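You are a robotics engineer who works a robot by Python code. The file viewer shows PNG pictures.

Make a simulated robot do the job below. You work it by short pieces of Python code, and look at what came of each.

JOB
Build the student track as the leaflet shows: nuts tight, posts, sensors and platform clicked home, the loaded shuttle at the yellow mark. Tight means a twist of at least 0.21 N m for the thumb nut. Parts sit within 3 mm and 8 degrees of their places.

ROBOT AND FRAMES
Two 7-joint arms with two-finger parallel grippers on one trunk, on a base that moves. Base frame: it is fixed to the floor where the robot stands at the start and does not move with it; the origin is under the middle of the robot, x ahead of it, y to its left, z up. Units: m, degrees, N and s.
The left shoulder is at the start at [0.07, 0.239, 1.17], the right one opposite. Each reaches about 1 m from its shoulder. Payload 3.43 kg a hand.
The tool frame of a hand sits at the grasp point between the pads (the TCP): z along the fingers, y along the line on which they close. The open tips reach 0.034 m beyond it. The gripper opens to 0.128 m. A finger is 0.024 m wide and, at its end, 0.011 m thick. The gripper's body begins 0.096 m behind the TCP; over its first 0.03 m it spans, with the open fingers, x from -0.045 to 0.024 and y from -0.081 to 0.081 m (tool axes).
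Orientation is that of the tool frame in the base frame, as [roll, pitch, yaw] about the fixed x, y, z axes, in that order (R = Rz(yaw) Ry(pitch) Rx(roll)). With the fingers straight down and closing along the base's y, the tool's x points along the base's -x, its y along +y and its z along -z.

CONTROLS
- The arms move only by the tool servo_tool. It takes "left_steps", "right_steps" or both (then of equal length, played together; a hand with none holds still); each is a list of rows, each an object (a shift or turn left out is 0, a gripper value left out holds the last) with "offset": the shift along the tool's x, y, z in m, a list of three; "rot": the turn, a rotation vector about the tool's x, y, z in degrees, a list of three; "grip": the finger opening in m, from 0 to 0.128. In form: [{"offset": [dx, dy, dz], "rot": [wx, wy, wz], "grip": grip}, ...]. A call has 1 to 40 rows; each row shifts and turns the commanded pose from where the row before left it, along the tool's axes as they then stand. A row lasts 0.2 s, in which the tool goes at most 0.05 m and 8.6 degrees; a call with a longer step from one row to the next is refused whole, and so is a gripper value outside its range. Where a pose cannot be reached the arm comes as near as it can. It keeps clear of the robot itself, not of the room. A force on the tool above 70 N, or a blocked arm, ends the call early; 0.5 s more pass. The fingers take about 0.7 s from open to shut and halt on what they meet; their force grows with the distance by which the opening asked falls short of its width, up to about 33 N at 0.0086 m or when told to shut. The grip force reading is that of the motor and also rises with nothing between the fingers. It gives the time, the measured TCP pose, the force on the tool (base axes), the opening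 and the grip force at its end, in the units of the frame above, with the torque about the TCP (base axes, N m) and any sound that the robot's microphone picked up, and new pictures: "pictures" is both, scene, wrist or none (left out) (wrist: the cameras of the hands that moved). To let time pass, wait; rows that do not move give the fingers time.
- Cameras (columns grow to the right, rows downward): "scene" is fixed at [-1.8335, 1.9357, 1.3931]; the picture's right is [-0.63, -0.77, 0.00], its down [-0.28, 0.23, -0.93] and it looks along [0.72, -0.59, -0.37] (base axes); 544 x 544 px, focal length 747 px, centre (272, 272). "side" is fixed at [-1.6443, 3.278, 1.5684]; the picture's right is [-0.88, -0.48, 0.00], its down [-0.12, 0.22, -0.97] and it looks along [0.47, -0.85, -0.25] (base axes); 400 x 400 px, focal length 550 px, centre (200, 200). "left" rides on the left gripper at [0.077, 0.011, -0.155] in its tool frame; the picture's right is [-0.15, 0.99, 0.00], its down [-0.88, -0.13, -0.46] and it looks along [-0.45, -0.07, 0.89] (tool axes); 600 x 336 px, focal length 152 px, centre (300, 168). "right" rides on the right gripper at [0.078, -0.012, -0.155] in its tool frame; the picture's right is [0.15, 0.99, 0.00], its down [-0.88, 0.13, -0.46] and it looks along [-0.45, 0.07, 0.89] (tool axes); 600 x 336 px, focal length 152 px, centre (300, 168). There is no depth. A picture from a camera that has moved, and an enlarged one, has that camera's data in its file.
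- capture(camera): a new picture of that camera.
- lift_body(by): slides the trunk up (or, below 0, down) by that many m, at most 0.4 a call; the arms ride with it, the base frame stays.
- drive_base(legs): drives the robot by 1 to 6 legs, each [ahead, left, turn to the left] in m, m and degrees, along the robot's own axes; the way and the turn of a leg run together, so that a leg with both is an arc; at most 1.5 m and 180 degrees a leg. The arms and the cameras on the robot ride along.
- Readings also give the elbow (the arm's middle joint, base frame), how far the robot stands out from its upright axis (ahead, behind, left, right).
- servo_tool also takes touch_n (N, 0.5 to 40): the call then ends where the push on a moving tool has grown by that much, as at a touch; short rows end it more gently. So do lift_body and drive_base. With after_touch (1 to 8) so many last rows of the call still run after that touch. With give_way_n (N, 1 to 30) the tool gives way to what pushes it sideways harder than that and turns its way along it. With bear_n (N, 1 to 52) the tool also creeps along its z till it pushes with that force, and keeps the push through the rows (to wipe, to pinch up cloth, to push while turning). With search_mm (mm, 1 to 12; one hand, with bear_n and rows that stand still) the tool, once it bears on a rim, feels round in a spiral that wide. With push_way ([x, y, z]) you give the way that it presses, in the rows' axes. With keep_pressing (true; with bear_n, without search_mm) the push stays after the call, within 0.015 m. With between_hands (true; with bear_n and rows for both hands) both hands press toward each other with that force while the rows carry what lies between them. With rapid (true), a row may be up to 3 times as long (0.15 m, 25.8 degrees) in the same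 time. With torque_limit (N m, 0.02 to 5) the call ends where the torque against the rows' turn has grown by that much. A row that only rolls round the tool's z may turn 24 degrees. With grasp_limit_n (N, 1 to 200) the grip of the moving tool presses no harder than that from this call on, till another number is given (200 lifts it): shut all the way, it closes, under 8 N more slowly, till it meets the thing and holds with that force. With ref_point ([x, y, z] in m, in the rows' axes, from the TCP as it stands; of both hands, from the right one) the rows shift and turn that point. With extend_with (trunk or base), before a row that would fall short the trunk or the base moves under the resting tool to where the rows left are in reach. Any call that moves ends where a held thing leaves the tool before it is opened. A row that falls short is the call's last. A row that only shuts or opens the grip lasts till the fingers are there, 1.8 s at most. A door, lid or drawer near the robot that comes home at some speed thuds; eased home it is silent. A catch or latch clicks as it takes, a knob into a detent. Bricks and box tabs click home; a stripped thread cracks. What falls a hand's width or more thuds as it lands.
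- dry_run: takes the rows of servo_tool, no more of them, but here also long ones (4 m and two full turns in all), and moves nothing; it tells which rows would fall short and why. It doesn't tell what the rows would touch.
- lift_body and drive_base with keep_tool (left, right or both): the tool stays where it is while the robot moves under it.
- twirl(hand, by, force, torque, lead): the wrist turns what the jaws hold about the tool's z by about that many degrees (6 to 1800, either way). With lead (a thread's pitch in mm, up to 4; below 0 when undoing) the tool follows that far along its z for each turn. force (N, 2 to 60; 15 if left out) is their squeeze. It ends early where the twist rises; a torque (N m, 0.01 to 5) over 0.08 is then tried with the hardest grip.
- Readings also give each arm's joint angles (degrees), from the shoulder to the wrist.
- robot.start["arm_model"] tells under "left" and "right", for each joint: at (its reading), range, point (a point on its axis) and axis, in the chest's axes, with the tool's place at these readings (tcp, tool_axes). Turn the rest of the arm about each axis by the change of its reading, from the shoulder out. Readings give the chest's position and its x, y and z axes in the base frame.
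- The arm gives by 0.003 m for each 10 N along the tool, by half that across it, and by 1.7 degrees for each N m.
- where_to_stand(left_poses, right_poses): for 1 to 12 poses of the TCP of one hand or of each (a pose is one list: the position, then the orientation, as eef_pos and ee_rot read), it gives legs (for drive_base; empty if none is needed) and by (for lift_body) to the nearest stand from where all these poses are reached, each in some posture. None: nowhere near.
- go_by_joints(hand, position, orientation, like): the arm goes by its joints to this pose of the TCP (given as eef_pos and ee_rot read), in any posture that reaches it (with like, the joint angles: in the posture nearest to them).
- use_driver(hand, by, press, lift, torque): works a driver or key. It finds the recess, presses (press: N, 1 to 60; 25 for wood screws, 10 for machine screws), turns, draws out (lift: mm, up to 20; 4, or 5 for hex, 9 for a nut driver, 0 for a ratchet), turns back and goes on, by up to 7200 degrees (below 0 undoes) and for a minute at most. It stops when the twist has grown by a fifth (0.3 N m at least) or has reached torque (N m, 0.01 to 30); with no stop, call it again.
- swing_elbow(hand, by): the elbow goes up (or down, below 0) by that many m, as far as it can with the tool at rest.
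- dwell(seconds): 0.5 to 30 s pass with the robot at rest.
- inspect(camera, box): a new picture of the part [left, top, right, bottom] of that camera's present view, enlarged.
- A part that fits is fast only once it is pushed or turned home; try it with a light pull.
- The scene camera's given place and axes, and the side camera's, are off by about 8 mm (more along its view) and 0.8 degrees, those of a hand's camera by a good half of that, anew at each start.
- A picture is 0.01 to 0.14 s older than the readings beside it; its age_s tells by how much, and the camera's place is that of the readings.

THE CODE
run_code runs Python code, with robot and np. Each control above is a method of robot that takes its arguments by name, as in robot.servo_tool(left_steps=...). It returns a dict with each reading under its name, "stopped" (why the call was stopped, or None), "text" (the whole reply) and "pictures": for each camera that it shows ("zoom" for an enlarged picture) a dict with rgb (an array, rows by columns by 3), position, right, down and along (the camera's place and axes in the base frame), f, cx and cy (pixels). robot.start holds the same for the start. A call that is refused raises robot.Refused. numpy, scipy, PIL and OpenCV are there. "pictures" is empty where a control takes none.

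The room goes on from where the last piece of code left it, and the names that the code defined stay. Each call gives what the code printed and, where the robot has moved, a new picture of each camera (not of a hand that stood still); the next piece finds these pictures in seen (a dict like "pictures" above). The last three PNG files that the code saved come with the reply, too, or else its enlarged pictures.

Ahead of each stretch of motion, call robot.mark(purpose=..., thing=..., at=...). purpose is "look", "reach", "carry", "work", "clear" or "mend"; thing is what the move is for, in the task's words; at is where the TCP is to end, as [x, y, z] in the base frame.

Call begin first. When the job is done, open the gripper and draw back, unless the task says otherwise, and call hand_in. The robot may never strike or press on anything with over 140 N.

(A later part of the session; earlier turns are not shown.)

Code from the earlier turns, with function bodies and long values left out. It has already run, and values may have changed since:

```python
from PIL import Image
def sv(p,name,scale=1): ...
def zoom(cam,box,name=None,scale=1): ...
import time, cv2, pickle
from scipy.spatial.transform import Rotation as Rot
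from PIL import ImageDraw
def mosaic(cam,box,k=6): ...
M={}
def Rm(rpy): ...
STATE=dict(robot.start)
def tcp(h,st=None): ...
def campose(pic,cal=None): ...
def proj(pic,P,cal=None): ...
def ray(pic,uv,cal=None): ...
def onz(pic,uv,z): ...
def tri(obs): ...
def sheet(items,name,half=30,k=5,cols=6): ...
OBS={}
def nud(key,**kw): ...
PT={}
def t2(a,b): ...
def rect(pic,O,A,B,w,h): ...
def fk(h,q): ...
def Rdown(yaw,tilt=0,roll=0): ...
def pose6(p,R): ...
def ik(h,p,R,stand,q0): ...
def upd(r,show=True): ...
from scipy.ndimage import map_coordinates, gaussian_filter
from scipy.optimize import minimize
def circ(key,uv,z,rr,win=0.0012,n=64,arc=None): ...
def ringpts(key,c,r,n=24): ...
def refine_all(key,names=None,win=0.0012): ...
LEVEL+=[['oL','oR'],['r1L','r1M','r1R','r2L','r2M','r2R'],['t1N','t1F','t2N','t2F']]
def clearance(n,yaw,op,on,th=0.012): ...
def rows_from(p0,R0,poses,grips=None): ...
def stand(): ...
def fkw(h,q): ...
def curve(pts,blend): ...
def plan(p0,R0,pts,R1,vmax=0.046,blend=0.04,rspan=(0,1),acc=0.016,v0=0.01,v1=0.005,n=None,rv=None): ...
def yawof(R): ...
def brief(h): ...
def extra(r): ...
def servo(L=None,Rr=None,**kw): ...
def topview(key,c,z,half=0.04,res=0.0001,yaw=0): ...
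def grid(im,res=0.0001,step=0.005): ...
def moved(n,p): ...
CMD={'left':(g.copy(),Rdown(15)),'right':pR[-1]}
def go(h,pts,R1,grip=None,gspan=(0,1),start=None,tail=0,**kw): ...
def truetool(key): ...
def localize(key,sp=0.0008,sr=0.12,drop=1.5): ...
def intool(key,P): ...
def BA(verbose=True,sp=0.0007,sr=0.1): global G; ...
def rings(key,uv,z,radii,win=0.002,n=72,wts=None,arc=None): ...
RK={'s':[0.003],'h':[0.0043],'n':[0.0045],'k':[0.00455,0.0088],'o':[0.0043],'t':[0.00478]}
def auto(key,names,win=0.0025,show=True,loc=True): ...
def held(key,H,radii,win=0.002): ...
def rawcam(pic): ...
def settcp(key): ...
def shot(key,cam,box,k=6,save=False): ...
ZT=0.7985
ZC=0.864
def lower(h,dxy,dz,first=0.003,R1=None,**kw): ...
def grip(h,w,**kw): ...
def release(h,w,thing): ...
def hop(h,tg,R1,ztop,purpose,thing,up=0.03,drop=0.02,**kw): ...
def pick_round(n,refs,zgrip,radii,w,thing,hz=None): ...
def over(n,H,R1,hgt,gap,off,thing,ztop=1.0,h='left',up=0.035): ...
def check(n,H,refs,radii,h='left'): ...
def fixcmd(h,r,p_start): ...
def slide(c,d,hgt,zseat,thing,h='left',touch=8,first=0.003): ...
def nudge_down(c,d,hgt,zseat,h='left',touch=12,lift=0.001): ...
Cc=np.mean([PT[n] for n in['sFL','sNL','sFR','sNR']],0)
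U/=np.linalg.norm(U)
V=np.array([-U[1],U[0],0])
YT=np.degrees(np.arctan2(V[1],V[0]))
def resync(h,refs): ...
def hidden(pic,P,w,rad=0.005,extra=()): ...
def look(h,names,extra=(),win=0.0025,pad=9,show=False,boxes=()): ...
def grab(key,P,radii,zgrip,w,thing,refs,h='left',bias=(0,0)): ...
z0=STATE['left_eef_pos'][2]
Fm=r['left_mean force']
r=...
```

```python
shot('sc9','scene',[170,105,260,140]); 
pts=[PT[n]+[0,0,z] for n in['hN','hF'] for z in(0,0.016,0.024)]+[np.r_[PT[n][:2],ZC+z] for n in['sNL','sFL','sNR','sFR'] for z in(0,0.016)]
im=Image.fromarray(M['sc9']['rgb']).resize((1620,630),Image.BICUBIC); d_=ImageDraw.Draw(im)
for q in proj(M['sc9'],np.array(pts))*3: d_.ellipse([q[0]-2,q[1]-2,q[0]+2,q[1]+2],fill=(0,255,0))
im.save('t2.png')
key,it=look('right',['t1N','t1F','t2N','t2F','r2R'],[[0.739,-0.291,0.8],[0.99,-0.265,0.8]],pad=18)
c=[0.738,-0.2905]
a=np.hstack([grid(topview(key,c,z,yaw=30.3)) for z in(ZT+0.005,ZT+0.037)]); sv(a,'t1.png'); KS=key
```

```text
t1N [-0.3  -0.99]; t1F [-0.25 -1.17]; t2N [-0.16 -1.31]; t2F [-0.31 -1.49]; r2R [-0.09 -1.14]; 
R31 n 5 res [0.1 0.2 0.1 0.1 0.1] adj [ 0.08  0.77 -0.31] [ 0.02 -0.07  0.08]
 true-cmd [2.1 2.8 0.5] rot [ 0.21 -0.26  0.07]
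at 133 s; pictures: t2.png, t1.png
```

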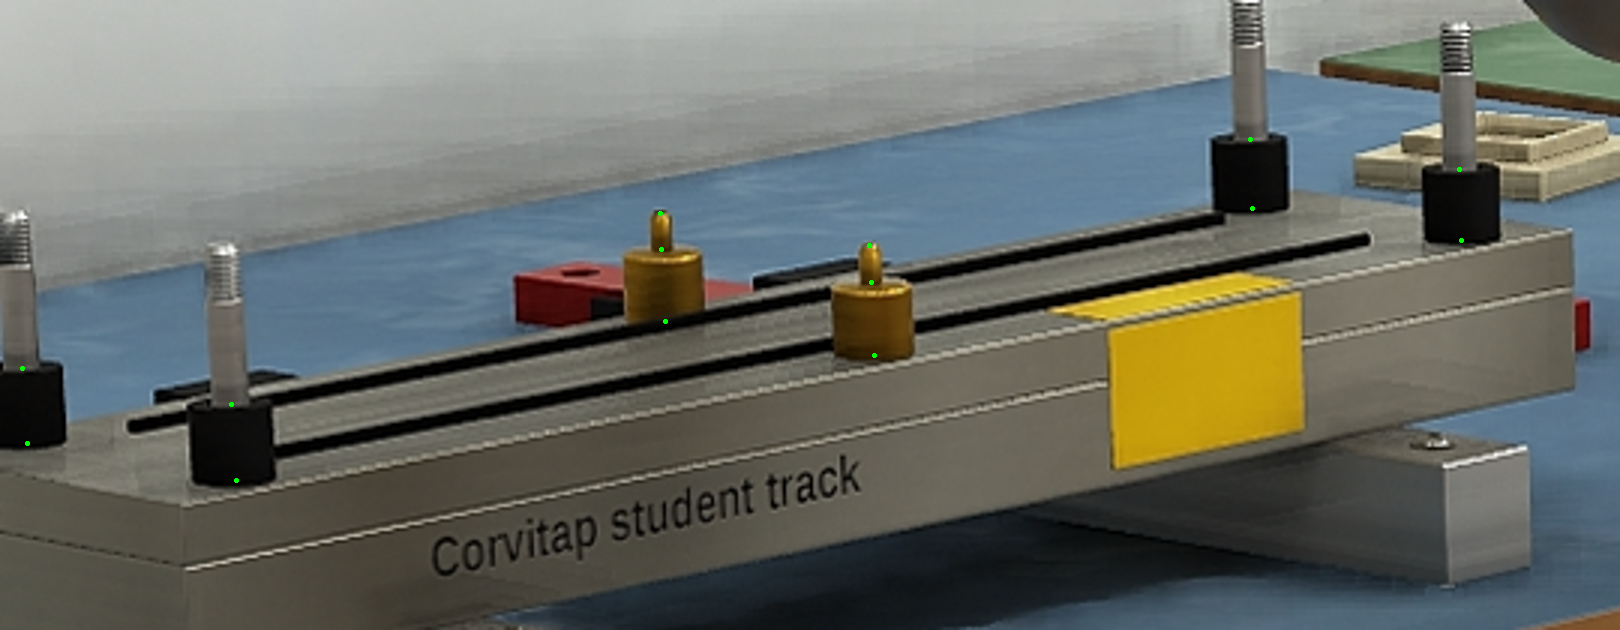

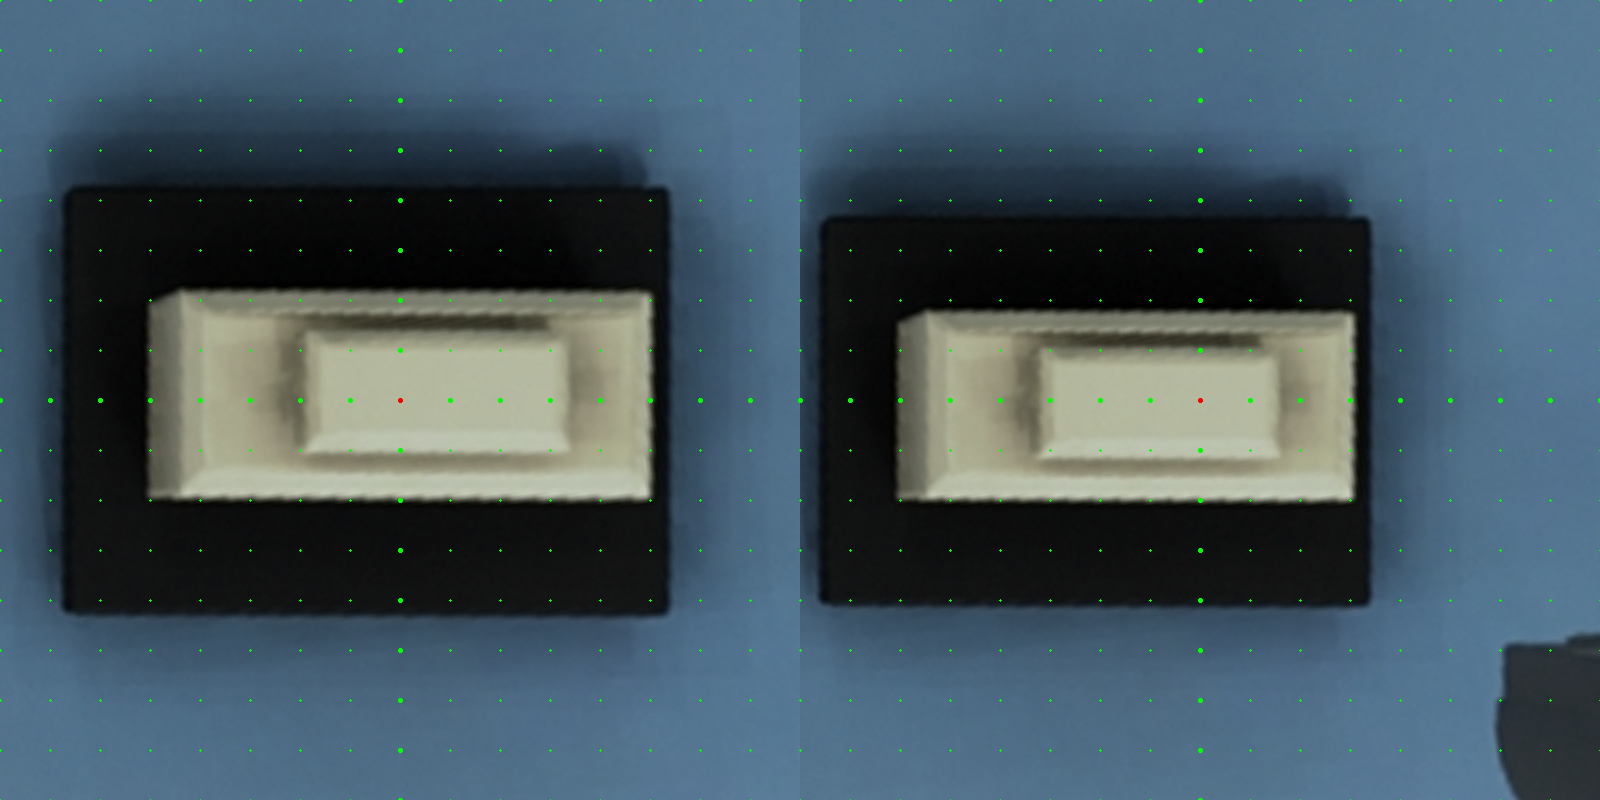

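```python
SH=np.array([0.7365,-0.2879,ZT])
CMD['right']=(truetool(KS)[0],CMD['right'][1])
tg=SH+[0,0,0.037+0.005+0.034]
robot.mark(purpose='reach',thing='shuttle',at=[float(x) for x in SH+[0,0,0.043]])
r=go('right',[tg],CMD['right'][1])
key,it=look('right',['t1N','t1F','t2N','t2F','r2R'],[SH+[0.03,0.03,0],SH-[0.03,0.03,0]],pad=14)
a=grid(topview(key,SH,ZT+0.005,yaw=30.3)); sv(a,'t1.png'); print(intool(key,SH))
```

```text
t134.7 right p[ 0.7352 -0.2919  0.8712] yaw -59.60 z[ 0.0045  0.0026 -1.    ] F[0.4, -0.5, -0.2] T[0.02, -0.02, 0.01] w0.0449 f0.1 q[72.6, 79.0, -79.5, 107.0, -95.2, 84.2, -85.0]
  > right joints allow a turn about the tool's z of: [250.0, -80.0]
  rows 5 err mm [-1.3 -4.  -3.3] deg [ 0.15 -0.26  0.1 ]
t1N [ 0.98 -0.61]; t1F [ 0.94 -0.81]; t2N [ 1.28 -0.93]; 
R32 n 3 res [0.2 0.2 0. ] adj [-0.63  0.38  0.11] [-0.01  0.01  0.14]
 true-cmd [-0.2  -1.69 -1.65] rot [ 0.25 -0.24  0.06]
[0.0012 0.0006 0.0744]
at 135 s; pictures: scene, right, side, t1.png
```

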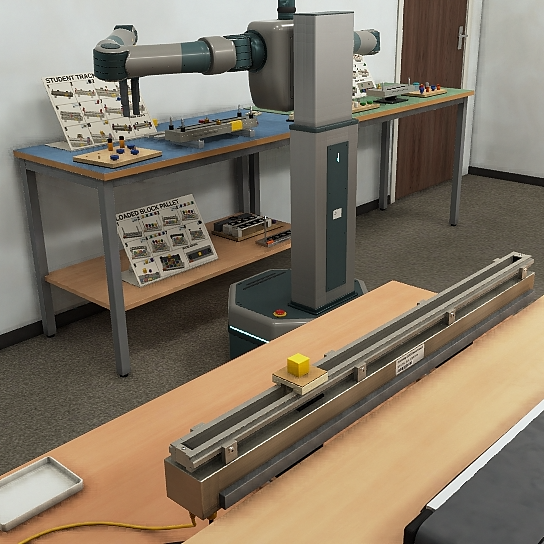

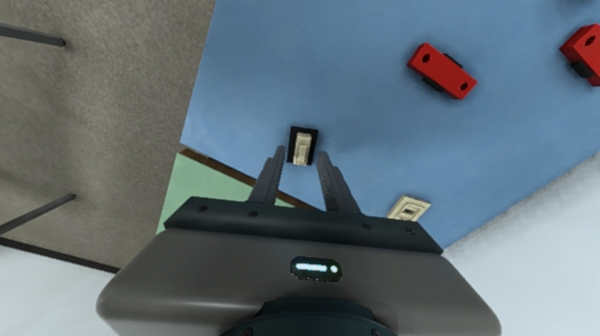

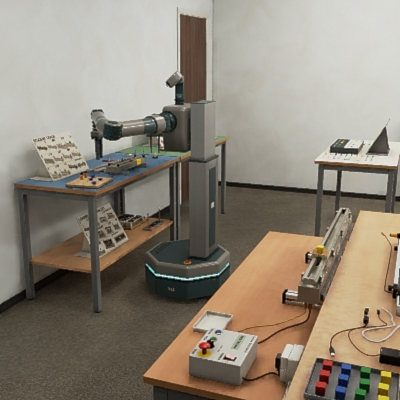

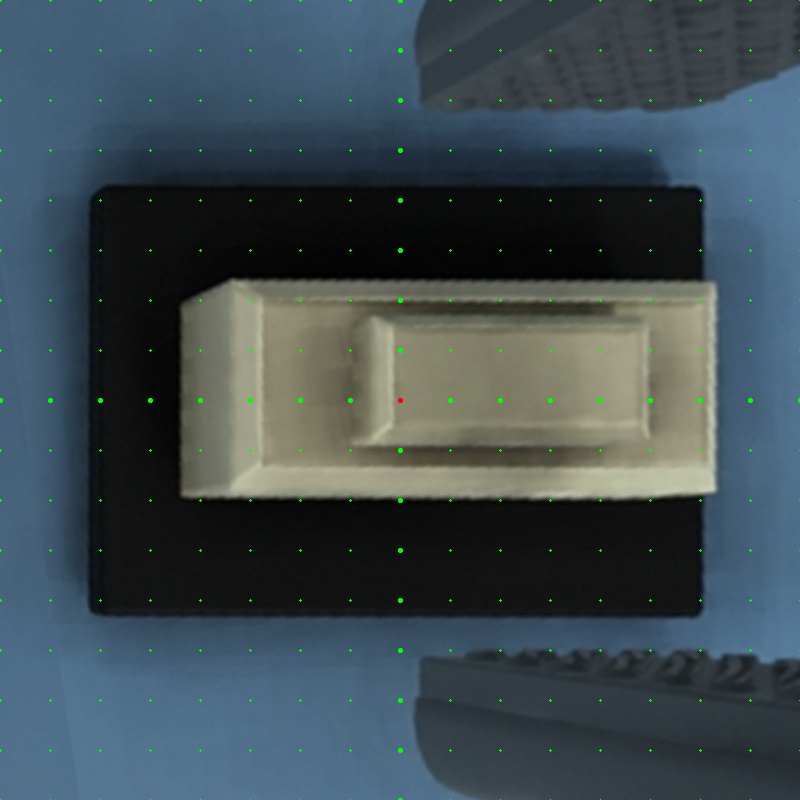

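```python
def Rz(a): return Rot.from_euler('z',a,degrees=True).as_matrix()
def fitedges(key,c,yaw,segs,win=0.002,wyaw=1.5,R0=None,w=None,step=0.001,sig=1.3):
    """segs: pairs of 3D points in the part's frame (x ahead at yaw, y left). fits x,y,yaw"""
    pic=M[key]; im=np.log(pic['rgb'].astype(np.float32)+15)
    A=[];T=[]
    for a,b in segs:
        a=np.array(a,float);b=np.array(b,float); n=max(3,int(np.linalg.norm(b-a)/step))
        for t in (np.arange(n)+.5)/n: A.append(a+(b-a)*t);T.append((b-a)/np.linalg.norm(b-a))
    A=np.array(A);T=np.array(T); B=np.eye(3) if R0 is None else R0
    W=lambda x:(np.array(c)+[x[0],x[1],0]+A@(Rz(x[2])@B@Rz(yaw)).T)
    P=W([0,0,0]); uv=proj(pic,P); H_,W_=im.shape[:2]
    ok=(uv[:,0]>12)&(uv[:,0]<W_-12)&(uv[:,1]>12)&(uv[:,1]<H_-12)
    if 'grip' in pic: ok&=np.array([not hidden(pic,p,pic['grip'],rad=0.0008) if o else False for p,o in zip(P,ok)])
    A=A[ok];T=T[ok]; P=W([0,0,0]); uv=proj(pic,P); t=proj(pic,P+0.001*T@(B@Rz(yaw)).T)-uv; t/=np.linalg.norm(t,axis=1)[:,None]; nx,ny=-t[:,1],t[:,0]
    l,tp=np.maximum(uv.min(0).astype(int)-60,0); r_,b_=uv.max(0).astype(int)+60; sub=im[tp:b_,l:r_]
    gx=[gaussian_filter(sub[...,k],sig,order=(0,1)) for k in range(3)];gy=[gaussian_filter(sub[...,k],sig,order=(1,0)) for k in range(3)]
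    def sc(x):
        q=proj(pic,W([x[0]*1e-3,x[1]*1e-3,x[2]]))-0.5-[l,tp]; co=[q[:,1],q[:,0]]
        v=np.array([map_coordinates(gx[k],co,order=1)*nx+map_coordinates(gy[k],co,order=1)*ny for k in range(3)])
        return -np.mean(np.minimum(np.linalg.norm(v,axis=0),0.3)**0.6)
    g=np.arange(-win*1e3,win*1e3+.01,0.33); best=min((sc([a,b,y]),a,b,y) for a in g for b in g for y in np.linspace(-wyaw,wyaw,5 if wyaw else 1))
    x0=np.array(best[1:]); s=minimize(sc,x0,method='Nelder-Mead',options=dict(initial_simplex=x0+np.vstack([np.zeros(3),np.eye(3)*0.2]),xatol=0.005,fatol=1e-7))
    x=[s.x[0]*1e-3,s.x[1]*1e-3,s.x[2]]
    return np.array(c)+[x[0],x[1],0],yaw+x[2],proj(pic,W(x))
def box2(hx,hy,z,sides='NFLR'):
    D={'N':((-hx,-hy,z),(-hx,hy,z)),'F':((hx,-hy,z),(hx,hy,z)),'L':((-hx,hy,z),(hx,hy,z)),'R':((-hx,-hy,z),(hx,-hy,z))}
    return [D[s] for s in sides]
def showpts(key,pts,name='fit.png',size=700,pad=25):
    l,t=np.maximum(pts.min(0).astype(int)-pad,0); r_,b=pts.max(0).astype(int)+pad
    im=Image.fromarray(M[key]['rgb'][t:b,l:r_]); k=size/max(im.size); im=im.resize((int(im.width*k),int(im.height*k)),Image.BICUBIC); d=ImageDraw.Draw(im)
    for q in (pts-[l,t])*k: d.point([q[0],q[1]],fill=(0,255,0)); d.point([q[0]+1,q[1]],fill=(0,255,0))
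    if name: im.save(name)
    return im
SEG_SH=box2(0.0212,0.030,0.005,'NFR')+box2(0.0212,0.030,0.0,'L')
c,y,pts=fitedges(key,SH,30.3,SEG_SH); print(c,y)
p,R=truetool(key); d=c-(p+R@[0,0,0.026]); dz=p[2]-(ZT+0.043)
r=lower('right',d,dz,touch_n=6); fixcmd('right',r,None)
if not r['stopped']:
    grip('right',0.0)
    key,it=look('right',['t1N','t1F','t2N'],[SH+[0.03,0.03,0],SH-[0.03,0.03,0]],pad=14)
    c,y,pts=fitedges(key,c,y,SEG_SH); HS=intool(key,c); p,R=truetool(key); RS=R.T@Rz(y); print(c,y,HS,y-yawof(R)); showpts(key,pts)
```

```text
[ 0.7365 -0.288   0.7985] 30.12791409419596
t136.7 right p[ 0.7369 -0.2901  0.8421] yaw -59.60 z[ 0.0045  0.0026 -1.    ] F[0.7, 0.0, -0.6] T[-0.03, -0.01, 0.02] w0.0449 f0.1 q[69.6, 78.4, -80.7, 106.3, -97.0, 80.6, -84.7]
  > right joints allow a turn about the tool's z of: [250.0, -80.0]
  rows 8 err mm [ 0.35 -3.72 -1.05] deg [ 0.15 -0.26  0.1 ]
t137.3 right p[ 0.7371 -0.2899  0.8422] yaw -59.60 z[ 0.003   0.0018 -1.    ] F[0.5, -0.4, -0.9] T[-0.01, -0.03, 0.01] w0.0182 f33.2 q[69.6, 78.3, -80.7, 106.3, -97.0, 80.7, -84.7]
  > left_mean force: [-0.31, -0.1, 0.52]
  > right_mean force: [0.03, -0.2, 0.17]
  > right joints allow a turn about the tool's z of: [250.0, -80.0]
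t1N [-0.15 -0.77]; t1F [-0.43 -1.16]; 
R33 n 2 res [0.1 0.1] adj [-0.11 -0.02  0.35] [ 0.03 -0.11  0.19]
 true-cmd [-0.96 -1.84 -0.15] rot [ 0.12 -0.09  0.19]
[ 0.7362 -0.2884  0.7985] 30.513842043966264 [-0.0005  0.0003  0.0445] 90.02121020756579
at 137 s; pictures: scene, right, side, fit.png
```

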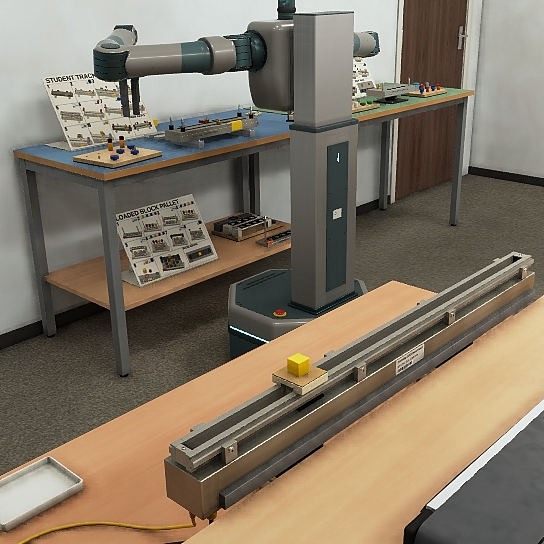

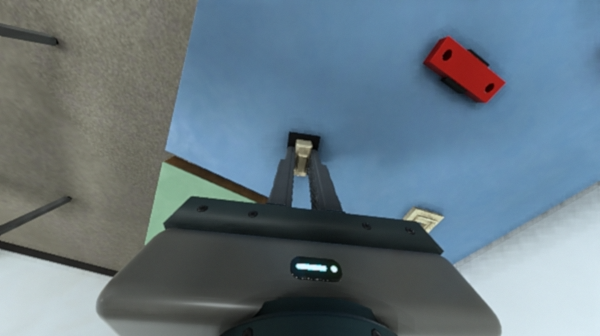

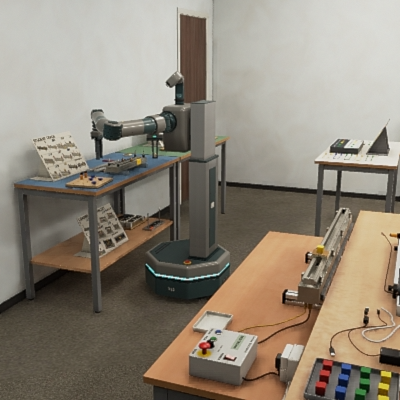

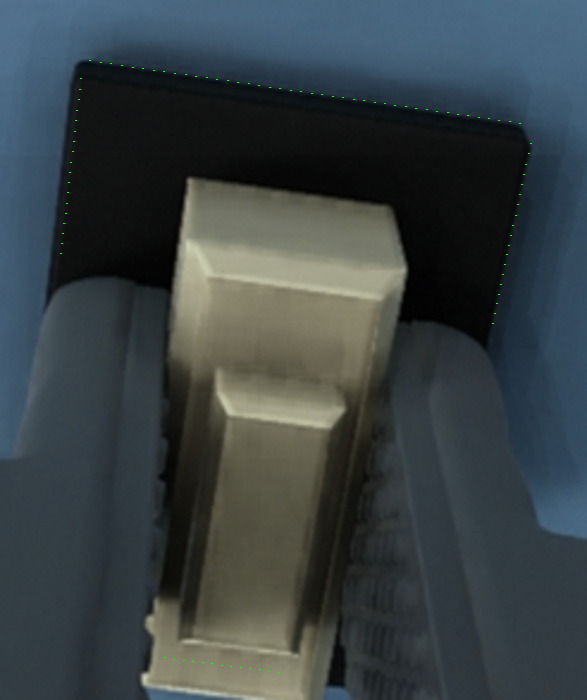

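```python
HS=np.array([-0.0005,0.0001,0.0445])
PT['mark']=np.r_[(Cc+0.09*U)[:2],ZC]
CMD['right']=(truetool(key)[0],Rot.from_rotvec(np.radians([0.15,-0.2,0.1])).as_matrix()@CMD['right'][1])
over('mark',HS,Rdown(YT-90),0.0,0.009,(0,0),'shuttle',ztop=1.01,h='right',up=0.03)
PT['qN']=PT['hN']+[0,0,0.0155];PT['qF']=PT['hF']+[0,0,0.0155]; RK['q']=[0.0089]
key,it=look('right',['qN','qF','oR','sNR','sFR','r1R','r2R','r1M','r2M'],[PT['mark']],show=True)
p,R=truetool(key); c,y,pts=fitedges(key,p+R@HS,yawof(R)+90,SEG_SH,win=0.001,wyaw=0); d=PT['mark']-c; print(intool(key,c),'to mark',d*1000,'U,V',d@U*1000,d@V*1000,'yaw',y-YT,yawof(R)+90-YT)
```

```text
t141.7 right p[0.641  0.1387 0.9161] yaw -82.40 z[ 0.0005 -0.0035 -1.    ] F[-0.5, -0.3, -1.3] T[-0.01, -0.01, 0.01] w0.0182 f32.7 q[82.3, 30.1, -84.4, 126.4, -94.5, 95.5, 5.5]
  > right joints allow a turn about the tool's z of: [170.0, -170.0]
  rows 16 err mm [ 1.61 -0.18 -1.4 ] deg [-0.2  -0.03 -0.04]
qN [0.01 0.36]; qF [-0.06  0.17]; oR [-0.3   0.02]; r1R [-0.88  0.12]; r2R [-1.24  0.11]; r1M [-0.48 -0.08]; r2M [-0.75 -0.19]; 
R34 n 7 res [0.3 0.1 0.5 0.1 0.2 0.1 0.3] adj [-0.46 -0.34  0.04] [ 0.02 -0.15  0.13]
 true-cmd [ 1.98 -0.04 -1.81] rot [-0.18 -0.02  0.12]
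[-0.0004  0.0004  0.0445] to mark [-2.2429  0.0609 -7.1911] U,V -0.3586767080367902 -2.2148511267297324 yaw 0.16681627056009152 0.11705606791285383
at 142 s; pictures: scene, right, side, fit.png
```

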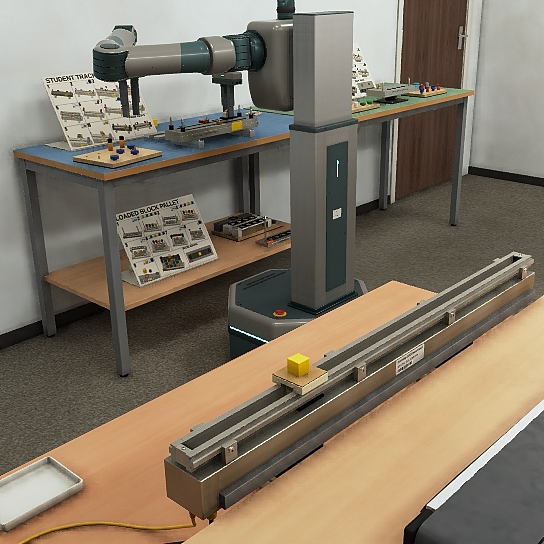

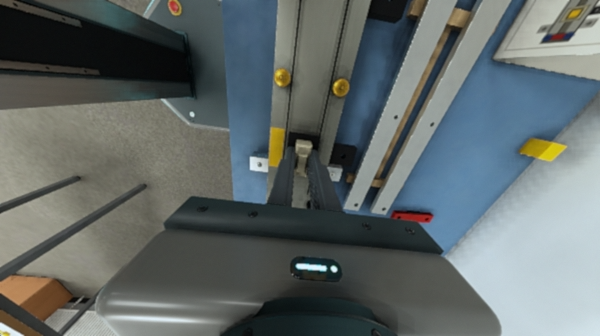

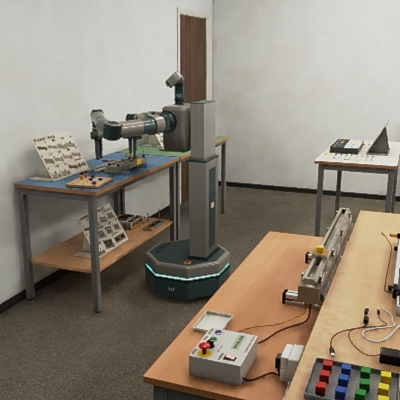

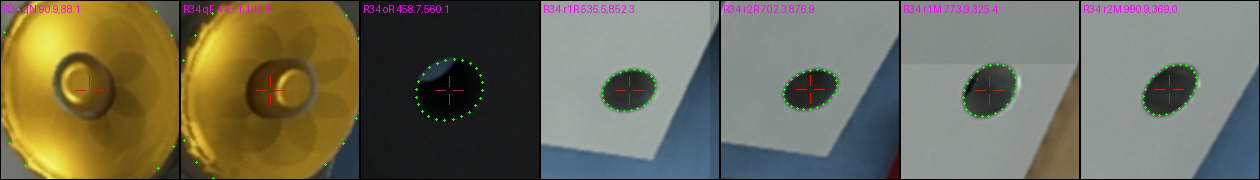

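```python
shot('Rcube1','right',[510,130,580,170]); M['Rcube1']['adj']=M[key]['adj']
r=slide(c,d,0.0,ZC-0.001,'shuttle',h='right',touch=4,first=0.001)
key,it=look('right',['qN','qF','oR','sNR','sFR','r1R','r2R','r1M','r2M'],[PT['mark']])
p,R=truetool(key); c,y,pts=fitedges(key,p+R@HS,yawof(R)+90,SEG_SH,win=0.001,wyaw=0); d=PT['mark']-c; print(intool(key,c),'to mark',d*1000,'U,V',d@U*1000,d@V*1000,'yaw',y-YT)
sv(grid(topview(key,PT['mark'],ZC+0.003,half=0.05,res=0.000125,yaw=YT),res=0.000125),'t1.png')
```

```text
t143.1 right p[0.6379 0.1381 0.9097] yaw -82.40 z[ 0.0005 -0.0035 -1.    ] F[-0.3, -0.4, 0.0] T[0.02, 0.02, 0.01] w0.0182 f32.9 q[81.7, 30.0, -84.7, 126.8, -95.2, 95.3, 6.0]
  > right joints allow a turn about the tool's z of: [170.0, -170.0]
  > stopped in row 3 (right hand): the force on the tool changed by as much as was asked; the commanded pose now lies on the row's line, as far along as the tool got
  STOPPED stopped in row 3 (right hand): the force on the tool changed by as much as was asked; the commanded pose now lies on the row's line, as far along as the tool got
  rows 3 err mm [ 0.75 -0.84  0.39] deg [-0.2  -0.03 -0.04]
qN [ 1.6  -1.14]; qF [ 1.41 -1.34]; oR [ 1.15 -1.36]; r1R [ 0.69 -1.38]; r2R [ 0.38 -1.37]; r1M [ 0.95 -1.59]; r2M [ 0.65 -1.73]; 
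R35 n 7 res [0.3 0.1 0.4 0.2 0.2 0.1 0.2] adj [-1.87  0.94  0.37] [ 0.07 -0.11  0.12]
 true-cmd [0.86 0.45 0.38] rot [-0.15 -0.01  0.1 ]
[-0.0004  0.0003  0.0445] to mark [ 1.2136 -0.5026 -1.5781] U,V 0.6595172714415709 1.135962499826067 yaw 0.009944059792710291
at 143 s; pictures: scene, right, side, t1.png
```

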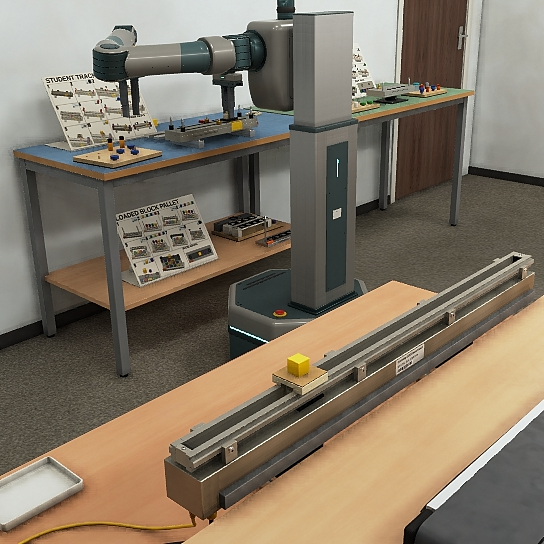

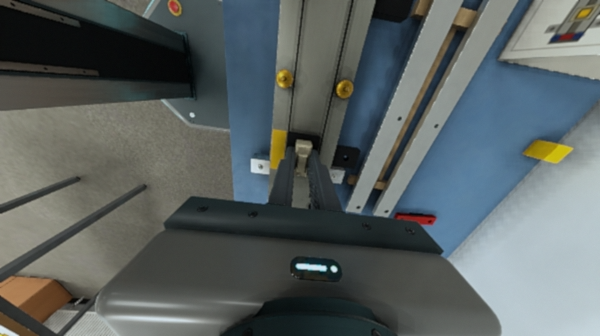

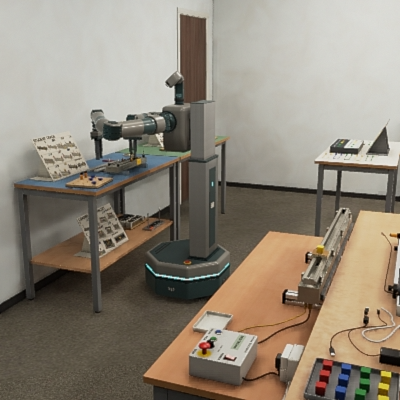

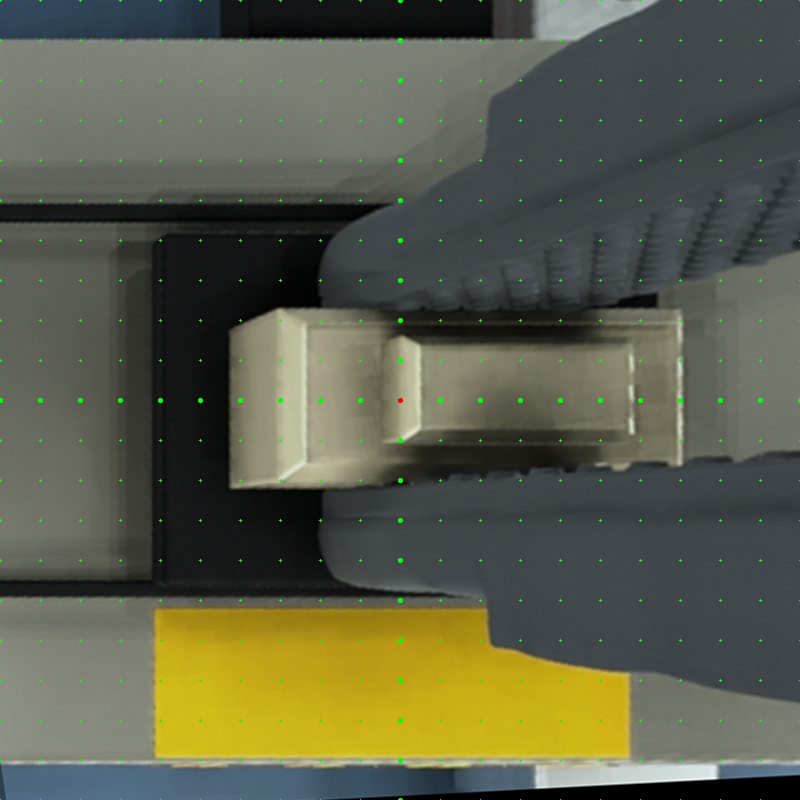

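```python
r=nudge_down(c,d,0.0,ZC-0.001,h='right',touch=4,lift=0.0006)
key,it=look('right',['qN','qF','oR','sNR','sFR','r1R','r2R','r1M','r2M'],[PT['mark']])
p,R=truetool(key); c,y,pts=fitedges(key,p+R@HS,yawof(R)+90,SEG_SH,win=0.001,wyaw=0); d=PT['mark']-c; print(intool(key,c),'to mark',d*1000,'U,V',d@U*1000,d@V*1000,'yaw',y-YT)
sv(grid(topview(key,PT['mark'],ZC+0.003,half=0.05,res=0.0002,yaw=YT),res=0.0002),'t1.png')
```

```text
t144.4 right p[0.6394 0.1373 0.9075] yaw -82.40 z[ 0.0005 -0.0035 -1.    ] F[1.9, -0.6, -1.0] T[0.03, 0.02, -0.02] w0.0182 f33.3 q[81.5, 30.1, -84.9, 126.6, -95.6, 95.2, 5.6]
  > right joints allow a turn about the tool's z of: [170.0, -170.0]
qN [-1.91 -0.57]; qF [-1.89 -0.7 ]; oR [-2.04 -0.94]; r1R [-2.24 -1.07]; r2R [-2.38 -1.03]; r1M [-2.04 -0.9 ]; r2M [-2.15 -0.98]; 
R36 n 7 res [0.3 0.1 0.4 0.2 0.1 0.1 0.2] adj [ 1.64  0.5  -0.21] [ 0.04 -0.09  0.09]
 true-cmd [1.43 0.07 0.16] rot [-0.19 -0.05  0.12]
[-0.0004  0.0007  0.0445] to mark [-0.9867  0.4172  0.8377] U,V -0.5446937916313168 -0.9224087111828114 yaw 0.1807531944777745
at 144 s; pictures: scene, side, t1.png
```

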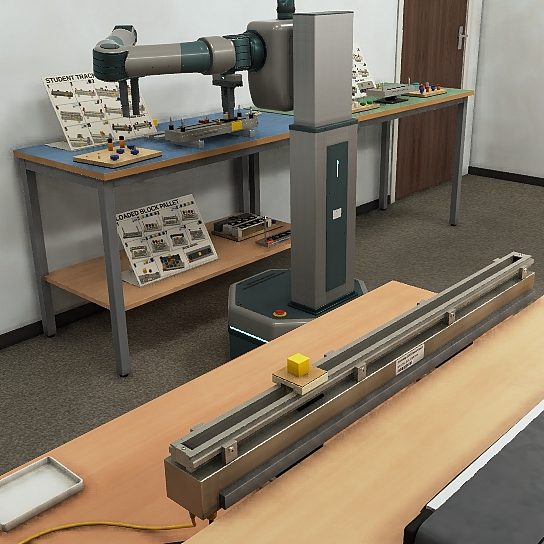

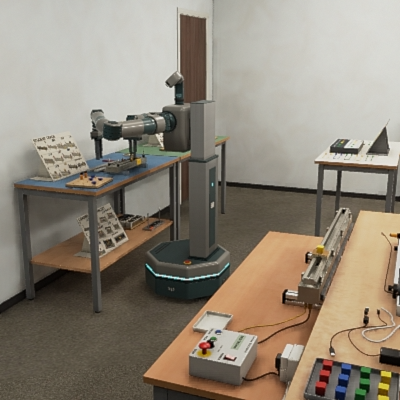

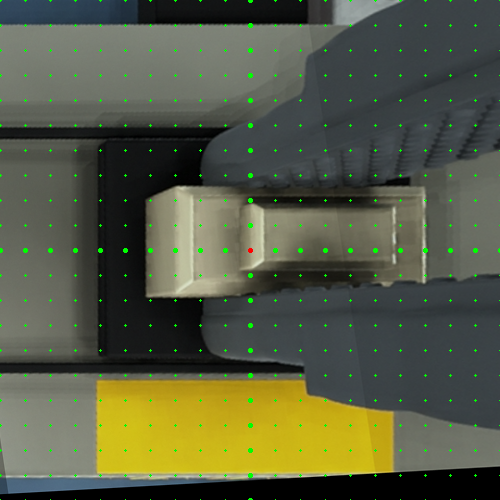

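```python
for n in['r1','r2']:
    a=PT[n+'L']-PT[n+'R']; print(n,PT[n+'L'],PT[n+'M'],PT[n+'R'],np.linalg.norm(a),np.degrees(np.arctan2(-a[0],a[1])),(PT[n+'L']+PT[n+'R'])/2-PT[n+'M'])
a=PT['r1L']-PT['r1R']; YR=np.degrees(np.arctan2(-a[0],a[1])); ZR=PT['r1M'][2]
A=grid(topview('L6',PT['r1M']+[0.02,0,0],ZR,half=0.06,res=0.00015,yaw=YR),res=0.00015)
B=grid(topview('L16',PT['r1L']+[0.02,0,0],ZR,half=0.06,res=0.00015,yaw=YR),res=0.00015)
sv(np.hstack([A,B]),'t1.png')
```

```text
r1 [0.7577 0.4064 0.8209] [0.7761 0.2223 0.821 ] [0.7947 0.0381 0.821 ] 0.37014103245488666 5.7329023025997 [ 0.      0.     -0.0001]
r2 [0.8212 0.4126 0.821 ] [0.8398 0.2287 0.821 ] [0.8585 0.0445 0.821 ] 0.37003230798826814 5.784535658687599 [ 0.     -0.0001 -0.    ]
at 144 s; pictures: t1.png
```

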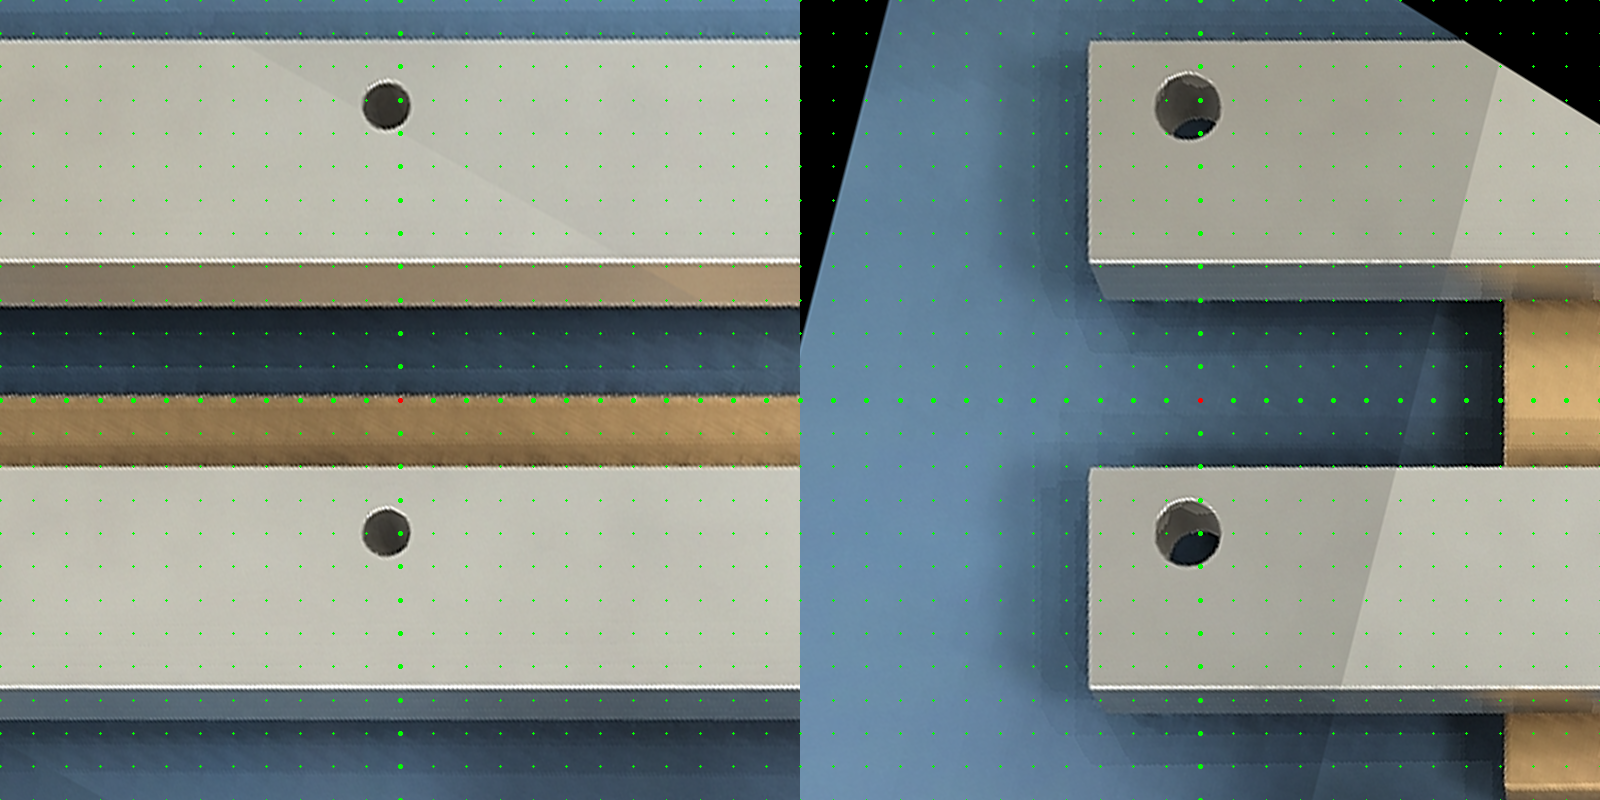

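```python
CMD['right']=(truetool(key)[0]-[0.0005,0,0],CMD['right'][1])
release('right',0.034,'shuttle')
def railc(n): 
    a=PT[n+'L']-PT[n+'R']; y=np.degrees(np.arctan2(-a[0],a[1])); return PT[n+'M']+Rz(y)@[-0.00675,0,0],y
g1,y1=railc('r1')
r=hop('right',g1+[0,0,0.040],Rdown(y1-90),0.965,'reach','rail',up=0.035,drop=0.04,grip=0.046,gspan=(0.3,0.5))
key,it=look('right',['qN','qF','oR','oL','r1M','r2M','r1L','r2L','sFL','sNL'],[g1,PT['mark']],show=True)
print(intool(key,g1))
```

```text
t145.0 right p[0.6392 0.1372 0.9079] yaw -82.40 z[ 0.0067  0.0027 -1.    ] F[0.0, -0.2, -0.3] T[-0.02, -0.03, 0.01] w0.0344 f0.1 q[81.4, 30.3, -84.8, 126.9, -95.9, 95.0, 5.7]
  > left_mean force: [0.08, -0.08, 0.04]
  > right_mean force: [-0.43, -0.51, -0.34]
  > right joints allow a turn about the tool's z of: [170.0, -170.0]
t147.2 right p[0.7684 0.2213 0.8622] yaw -84.10 z[ 0.0054 -0.0012 -1.    ] F[0.1, 0.6, -0.3] T[0.0, 0.0, 0.0] w0.0461 f0.0 q[79.5, 18.5, -86.4, 95.6, -100.4, 91.1, -11.6]
  > right joints allow a turn about the tool's z of: [190.0, -160.0]
  rows 9 err mm [-1.02 -0.3   1.21] deg [-0.07 -0.31  0.17]
qN [-0.32 -0.51]; qF [-0.27 -0.61]; oL [-0.58 -0.45]; r1M [-0.59 -1.13]; r2M [-0.55 -1.09]; 
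drop [('qF', 2.0), ('oL', 3.3)]
R37 n 3 res [0.1 0.5 0.2] adj [0.57 0.66 0.26] [0.1  0.05 0.09]
 true-cmd [-0.18  0.36  1.89] rot [ 0.03 -0.22  0.15]
[-0.0004 -0.      0.0419]
at 147 s; pictures: scene, right, side, fit.png
```

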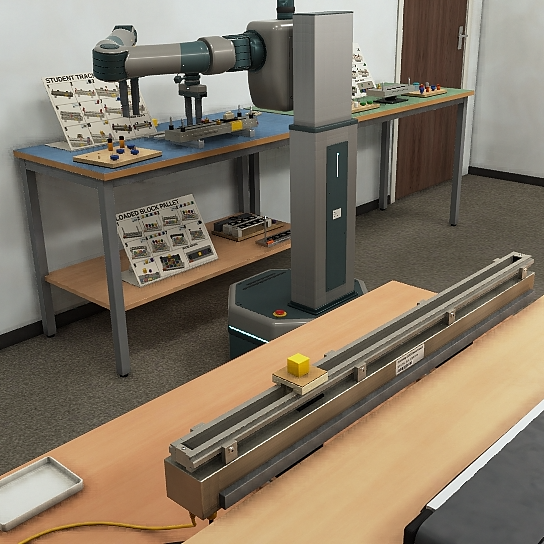

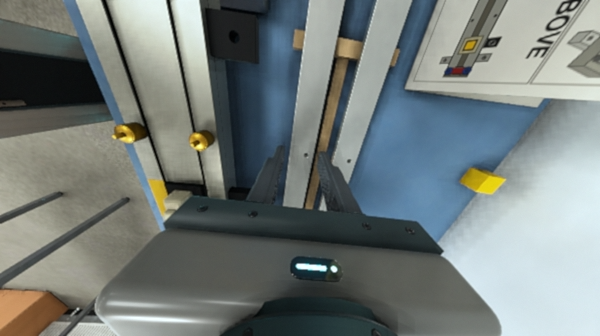

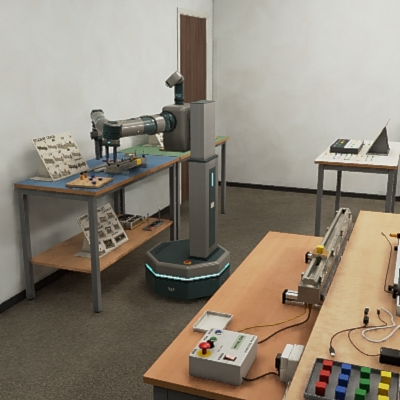

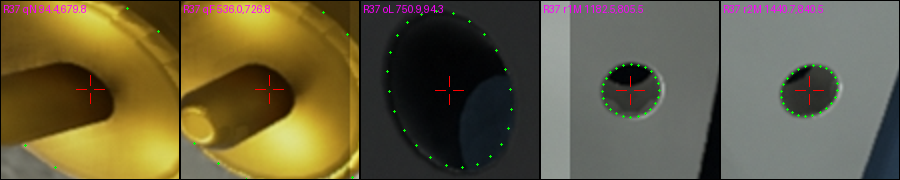

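```python
p,R=truetool(key); d=g1-(p+R@[0,0,0.04]); dz=p[2]-0.8452
robot.mark(purpose='reach',thing='rail',at=[float(x) for x in CMD['right'][0]+[d[0],d[1],-dz]])
r=lower('right',d,dz,touch_n=6); fixcmd('right',r,None)
SEG_R=[((0.0099,-0.2,0),(0.0099,0.2,0)),((-0.0234,-0.2,0),(-0.0234,0.2,0))]
def railfit(key,P,yaw,R0=None):
    uv,c,pts=rings(key,proj(M[key],P),P[2],[0.0035],0.002)
    c2,y,pts2=fitedges(key,c,yaw,SEG_R,win=0.0007,wyaw=0.4,step=0.002,R0=R0)
    ex=Rz(y)[:,0]; c3=c+ex*((c2-c)@ex); print('hole-edge diff mm',round((c2-c)@ex*1000,2))
    return c3,y,np.vstack([pts,pts2])
if not r['stopped']:
    grip('right',0.0)
    key,it=look('right',['qN','qF','oL','r2M'],[g1,g1-0.13*U,g1+0.06*U],pad=16)
    c,y,pts=railfit(key,PT['r1M'],y1); p,R=truetool(key); HR=intool(key,c); RR=R.T@Rz(y); print(c-PT['r1M'],y,HR,y-yawof(R)); showpts(key,pts,size=1000)
```

```text
t148.8 right p[0.7701 0.2195 0.8452] yaw -84.10 z[ 0.0054 -0.0012 -1.    ] F[0.5, 0.1, -0.2] T[-0.03, 0.02, -0.02] w0.0461 f0.2 q[78.2, 18.5, -87.2, 95.1, -101.7, 89.9, -12.1]
  > right joints allow a turn about the tool's z of: [190.0, -160.0]
  rows 5 err mm [ 0.65 -1.71  1.89] deg [-0.07 -0.31  0.17]
t149.4 right p[0.7702 0.2196 0.8451] yaw -84.20 z[ 0.0017  0.0002 -1.    ] F[-0.6, -0.5, 0.5] T[-0.01, -0.02, -0.04] w0.0335 f32.9 q[78.2, 18.5, -87.2, 94.9, -101.7, 89.9, -12.2]
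  > left_mean force: [0.18, 0.21, 0.04]
  > right_mean force: [-0.43, -0.32, 0.19]
  > right joints allow a turn about the tool's z of: [190.0, -160.0]
qN [0.84 0.57]; qF [0.73 0.46]; oL [0.24 0.53]; r2M [0.61 0.04]; 
drop [('r2M', 2.3)]
R38 n 3 res [0.4 0.9 0.3] adj [-0.43  0.21 -0.04] [-0.3  -0.02 -0.05]
 true-cmd [ 0.27 -0.65  1.85] rot [-0.28 -0.31  0.03]
hole-edge diff mm -0.01
[ 0.0002 -0.0009  0.    ] 5.5912356359330335 [0.0003 0.0066 0.0242] 89.83321923702604
at 149 s; pictures: scene, right, side, fit.png
```

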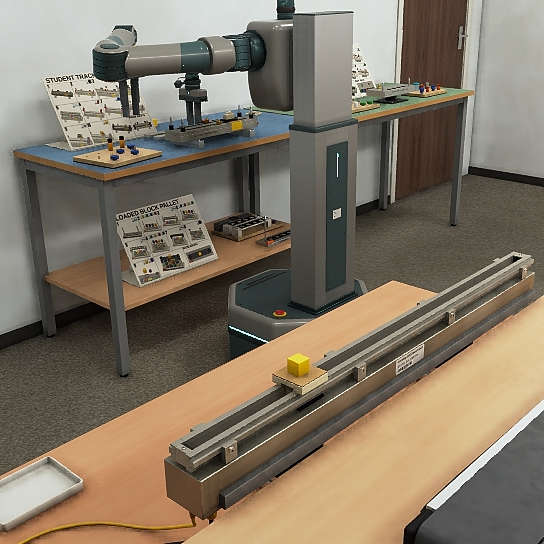

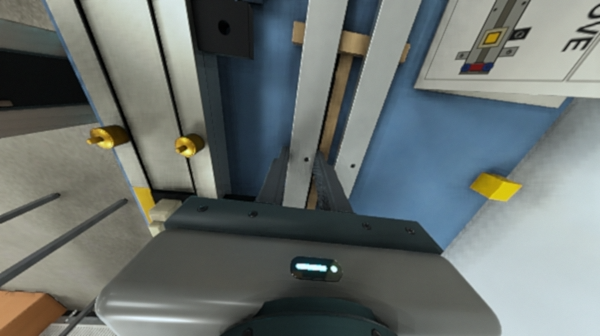

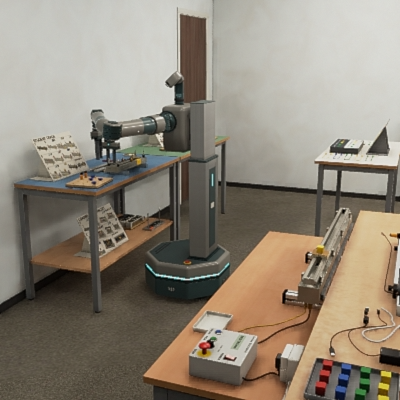

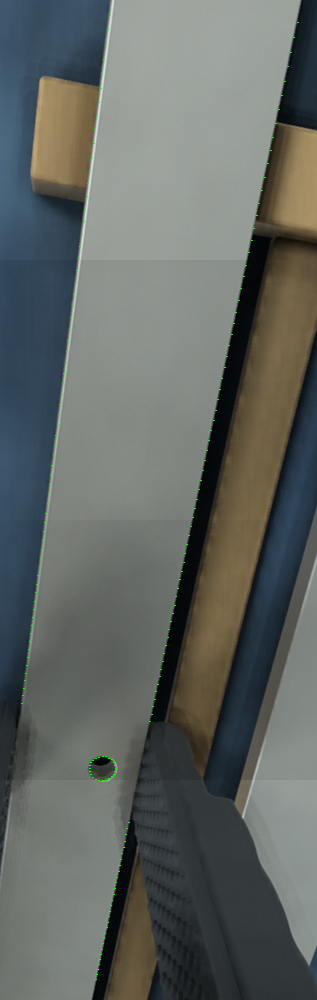

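```python
for k in['L19','L20']: OBS.pop(k,None)
for k,ns in [('R37',['qF','oL']),('R38',['r2M'])]:
    for n in ns:
        rad=RK.get(n[0]) or [0.0035]; OBS[k][n]=rings(k,proj(M[k],PT[n]),PT[n][2],rad,0.0015)[0]
OBS['R37'].pop('r1M',None) if False else None
OBS={k:v for k,v in OBS.items() if v}
LEVEL.append(['qN','qF'])
old={n:PT[n].copy() for n in PT}
import io,contextlib
t0=time.time(); f=io.StringIO()
with contextlib.redirect_stdout(f): BA()
s=f.getvalue(); print(s[:s.index('L0 adj')]); print(s[s.index('R31 adj'):],time.time()-t0)
print({n:np.round((PT[n]-old[n])*1000,1).tolist() for n in['sNL','sFL','sNR','sFR','hN','hF','qN','qF','oL','oR','r1M','r2M','r2L','r2R','t1N','t2F','n1','n4','e1']})
```

```text
sc0 rms 0.47 [] | L0 rms 0.34 [] | R0 rms 0.34 [] | sd0 rms 0.45 [] | L1 rms 0.27 [] | R1 rms 0.26 [] | L2 rms 0.11 [] | L3 rms 0.13 [] | L4 rms 0.13 [] | R2 rms 0.10 [] | L5 rms 0.10 [] | L6 rms 0.20 [] | L7 rms 0.11 [] | L8 rms 0.10 [] | L9 rms 0.11 [] | L10 rms 0.21 [] | L11 rms 0.26 [] | L12 rms 0.19 [] | L13 rms 0.10 [] | L14 rms 0.21 [] | L15 rms 0.29 [] | L16 rms 0.19 [] | L17 rms 0.07 [] | L18 rms 0.12 [] | L21 rms 0.10 [] | L22 rms 0.13 [] | L23 rms 0.18 [] | L24 rms 0.15 [] | L25 rms 0.14 [] | L26 rms 0.17 [] | L27 rms 0.18 [] | L28 rms 0.12 [] | L29 rms 0.12 [] | L30 rms 0.06 [] | R31 rms 0.09 [] | R32 rms 0.09 [] | R33 rms 0.13 [] | R34 rms 0.10 [] | R35 rms 0.09 [] | R36 rms 0.07 [] | R37 rms 0.23 [] | R38 rms 0.11 [] | L0 fing [[-0.7, 0.6], [-0.6, -0.3], [0.1, -0.0], [0.4, 0.9]]
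R0 fing [[0.1, -0.1], [-0.7, -1.2], [-0.6, 0.5], [-0.9, 0.4]]
L4 fing [[0.4, -0.4], [-0.5, -0.4]]
R2 fing [[0.1, 0.2], [-0.1, -0.3]]
L0 screw [[0.2, -0.2], [0.9, 0.3], [1.3, -0.7], [0.8, -1.2]]
R0 screw [[1.3, -0.2], [1.1, 0.4], [0.6, 0.2], [0.5, 1.4]]
scene [ -3.0763  -1.0561 -13.0547] [ 0.0795 -0.2019  0.8267]
side [-0.5486 -2.3923 -4.3719] [-0.3142 -0.05   -0.0874]
left [ 2.923  -1.4228 -9.504 ] [-0.1489  0.2983 -0.0033]
right [-2.4923 -0.0341 -7.7056] [0.1139 0.0544 0.0942]
G [ 0.0117  0.0009  0.034   0.0228 -0.1046  0.0295  0.0538  0.0001 -0.0002]

R31 adj [ 0.21  0.38 -0.17] [ 0.009 -0.032  0.023]
R32 adj [-0.48  0.07 -0.02] [-0.001  0.042  0.063]
R33 adj [ 0.04 -0.07  0.25] [ 0.016 -0.061  0.057]
R34 adj [-0.01 -0.55 -0.02] [-0.008 -0.086  0.056]
R35 adj [-1.4   0.7   0.35] [ 0.054 -0.039  0.051]
R36 adj [ 2.01  0.26 -0.31] [ 0.021 -0.044  0.019]
R37 adj [ 0.53  0.46 -0.41] [ 0.009 -0.026  0.02 ]
R38 adj [-0.06 -0.53 -0.41] [-0.009  0.055 -0.036]
 32.99996089935303
{'sNL': [0.0, -0.1, 0.2], 'sFL': [-0.0, -0.1, 0.3], 'sNR': [-0.1, -0.3, 0.3], 'sFR': [-0.0, -0.3, 0.3], 'hN': [0.0, -0.2, 0.3], 'hF': [-0.0, -0.2, 0.2], 'qN': [0.1, -0.2, -0.5], 'qF': [0.3, -0.2, -0.5], 'oL': [0.1, -0.0, 0.1], 'oR': [0.1, -0.4, 0.2], 'r1M': [-0.0, -0.3, 0.3], 'r2M': [0.0, -0.3, 0.2], 'r2L': [0.1, -0.2, 0.2], 'r2R': [-0.0, -0.3, 0.2], 't1N': [-0.0, -0.3, 0.3], 't2F': [0.0, -0.3, 0.2], 'n1': [-0.0, -0.1, 0.3], 'n4': [0.0, -0.0, 0.2], 'e1': [0.1, -0.1, 0.2]}
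at 149 s; pictures: none, as the robot has not moved
```

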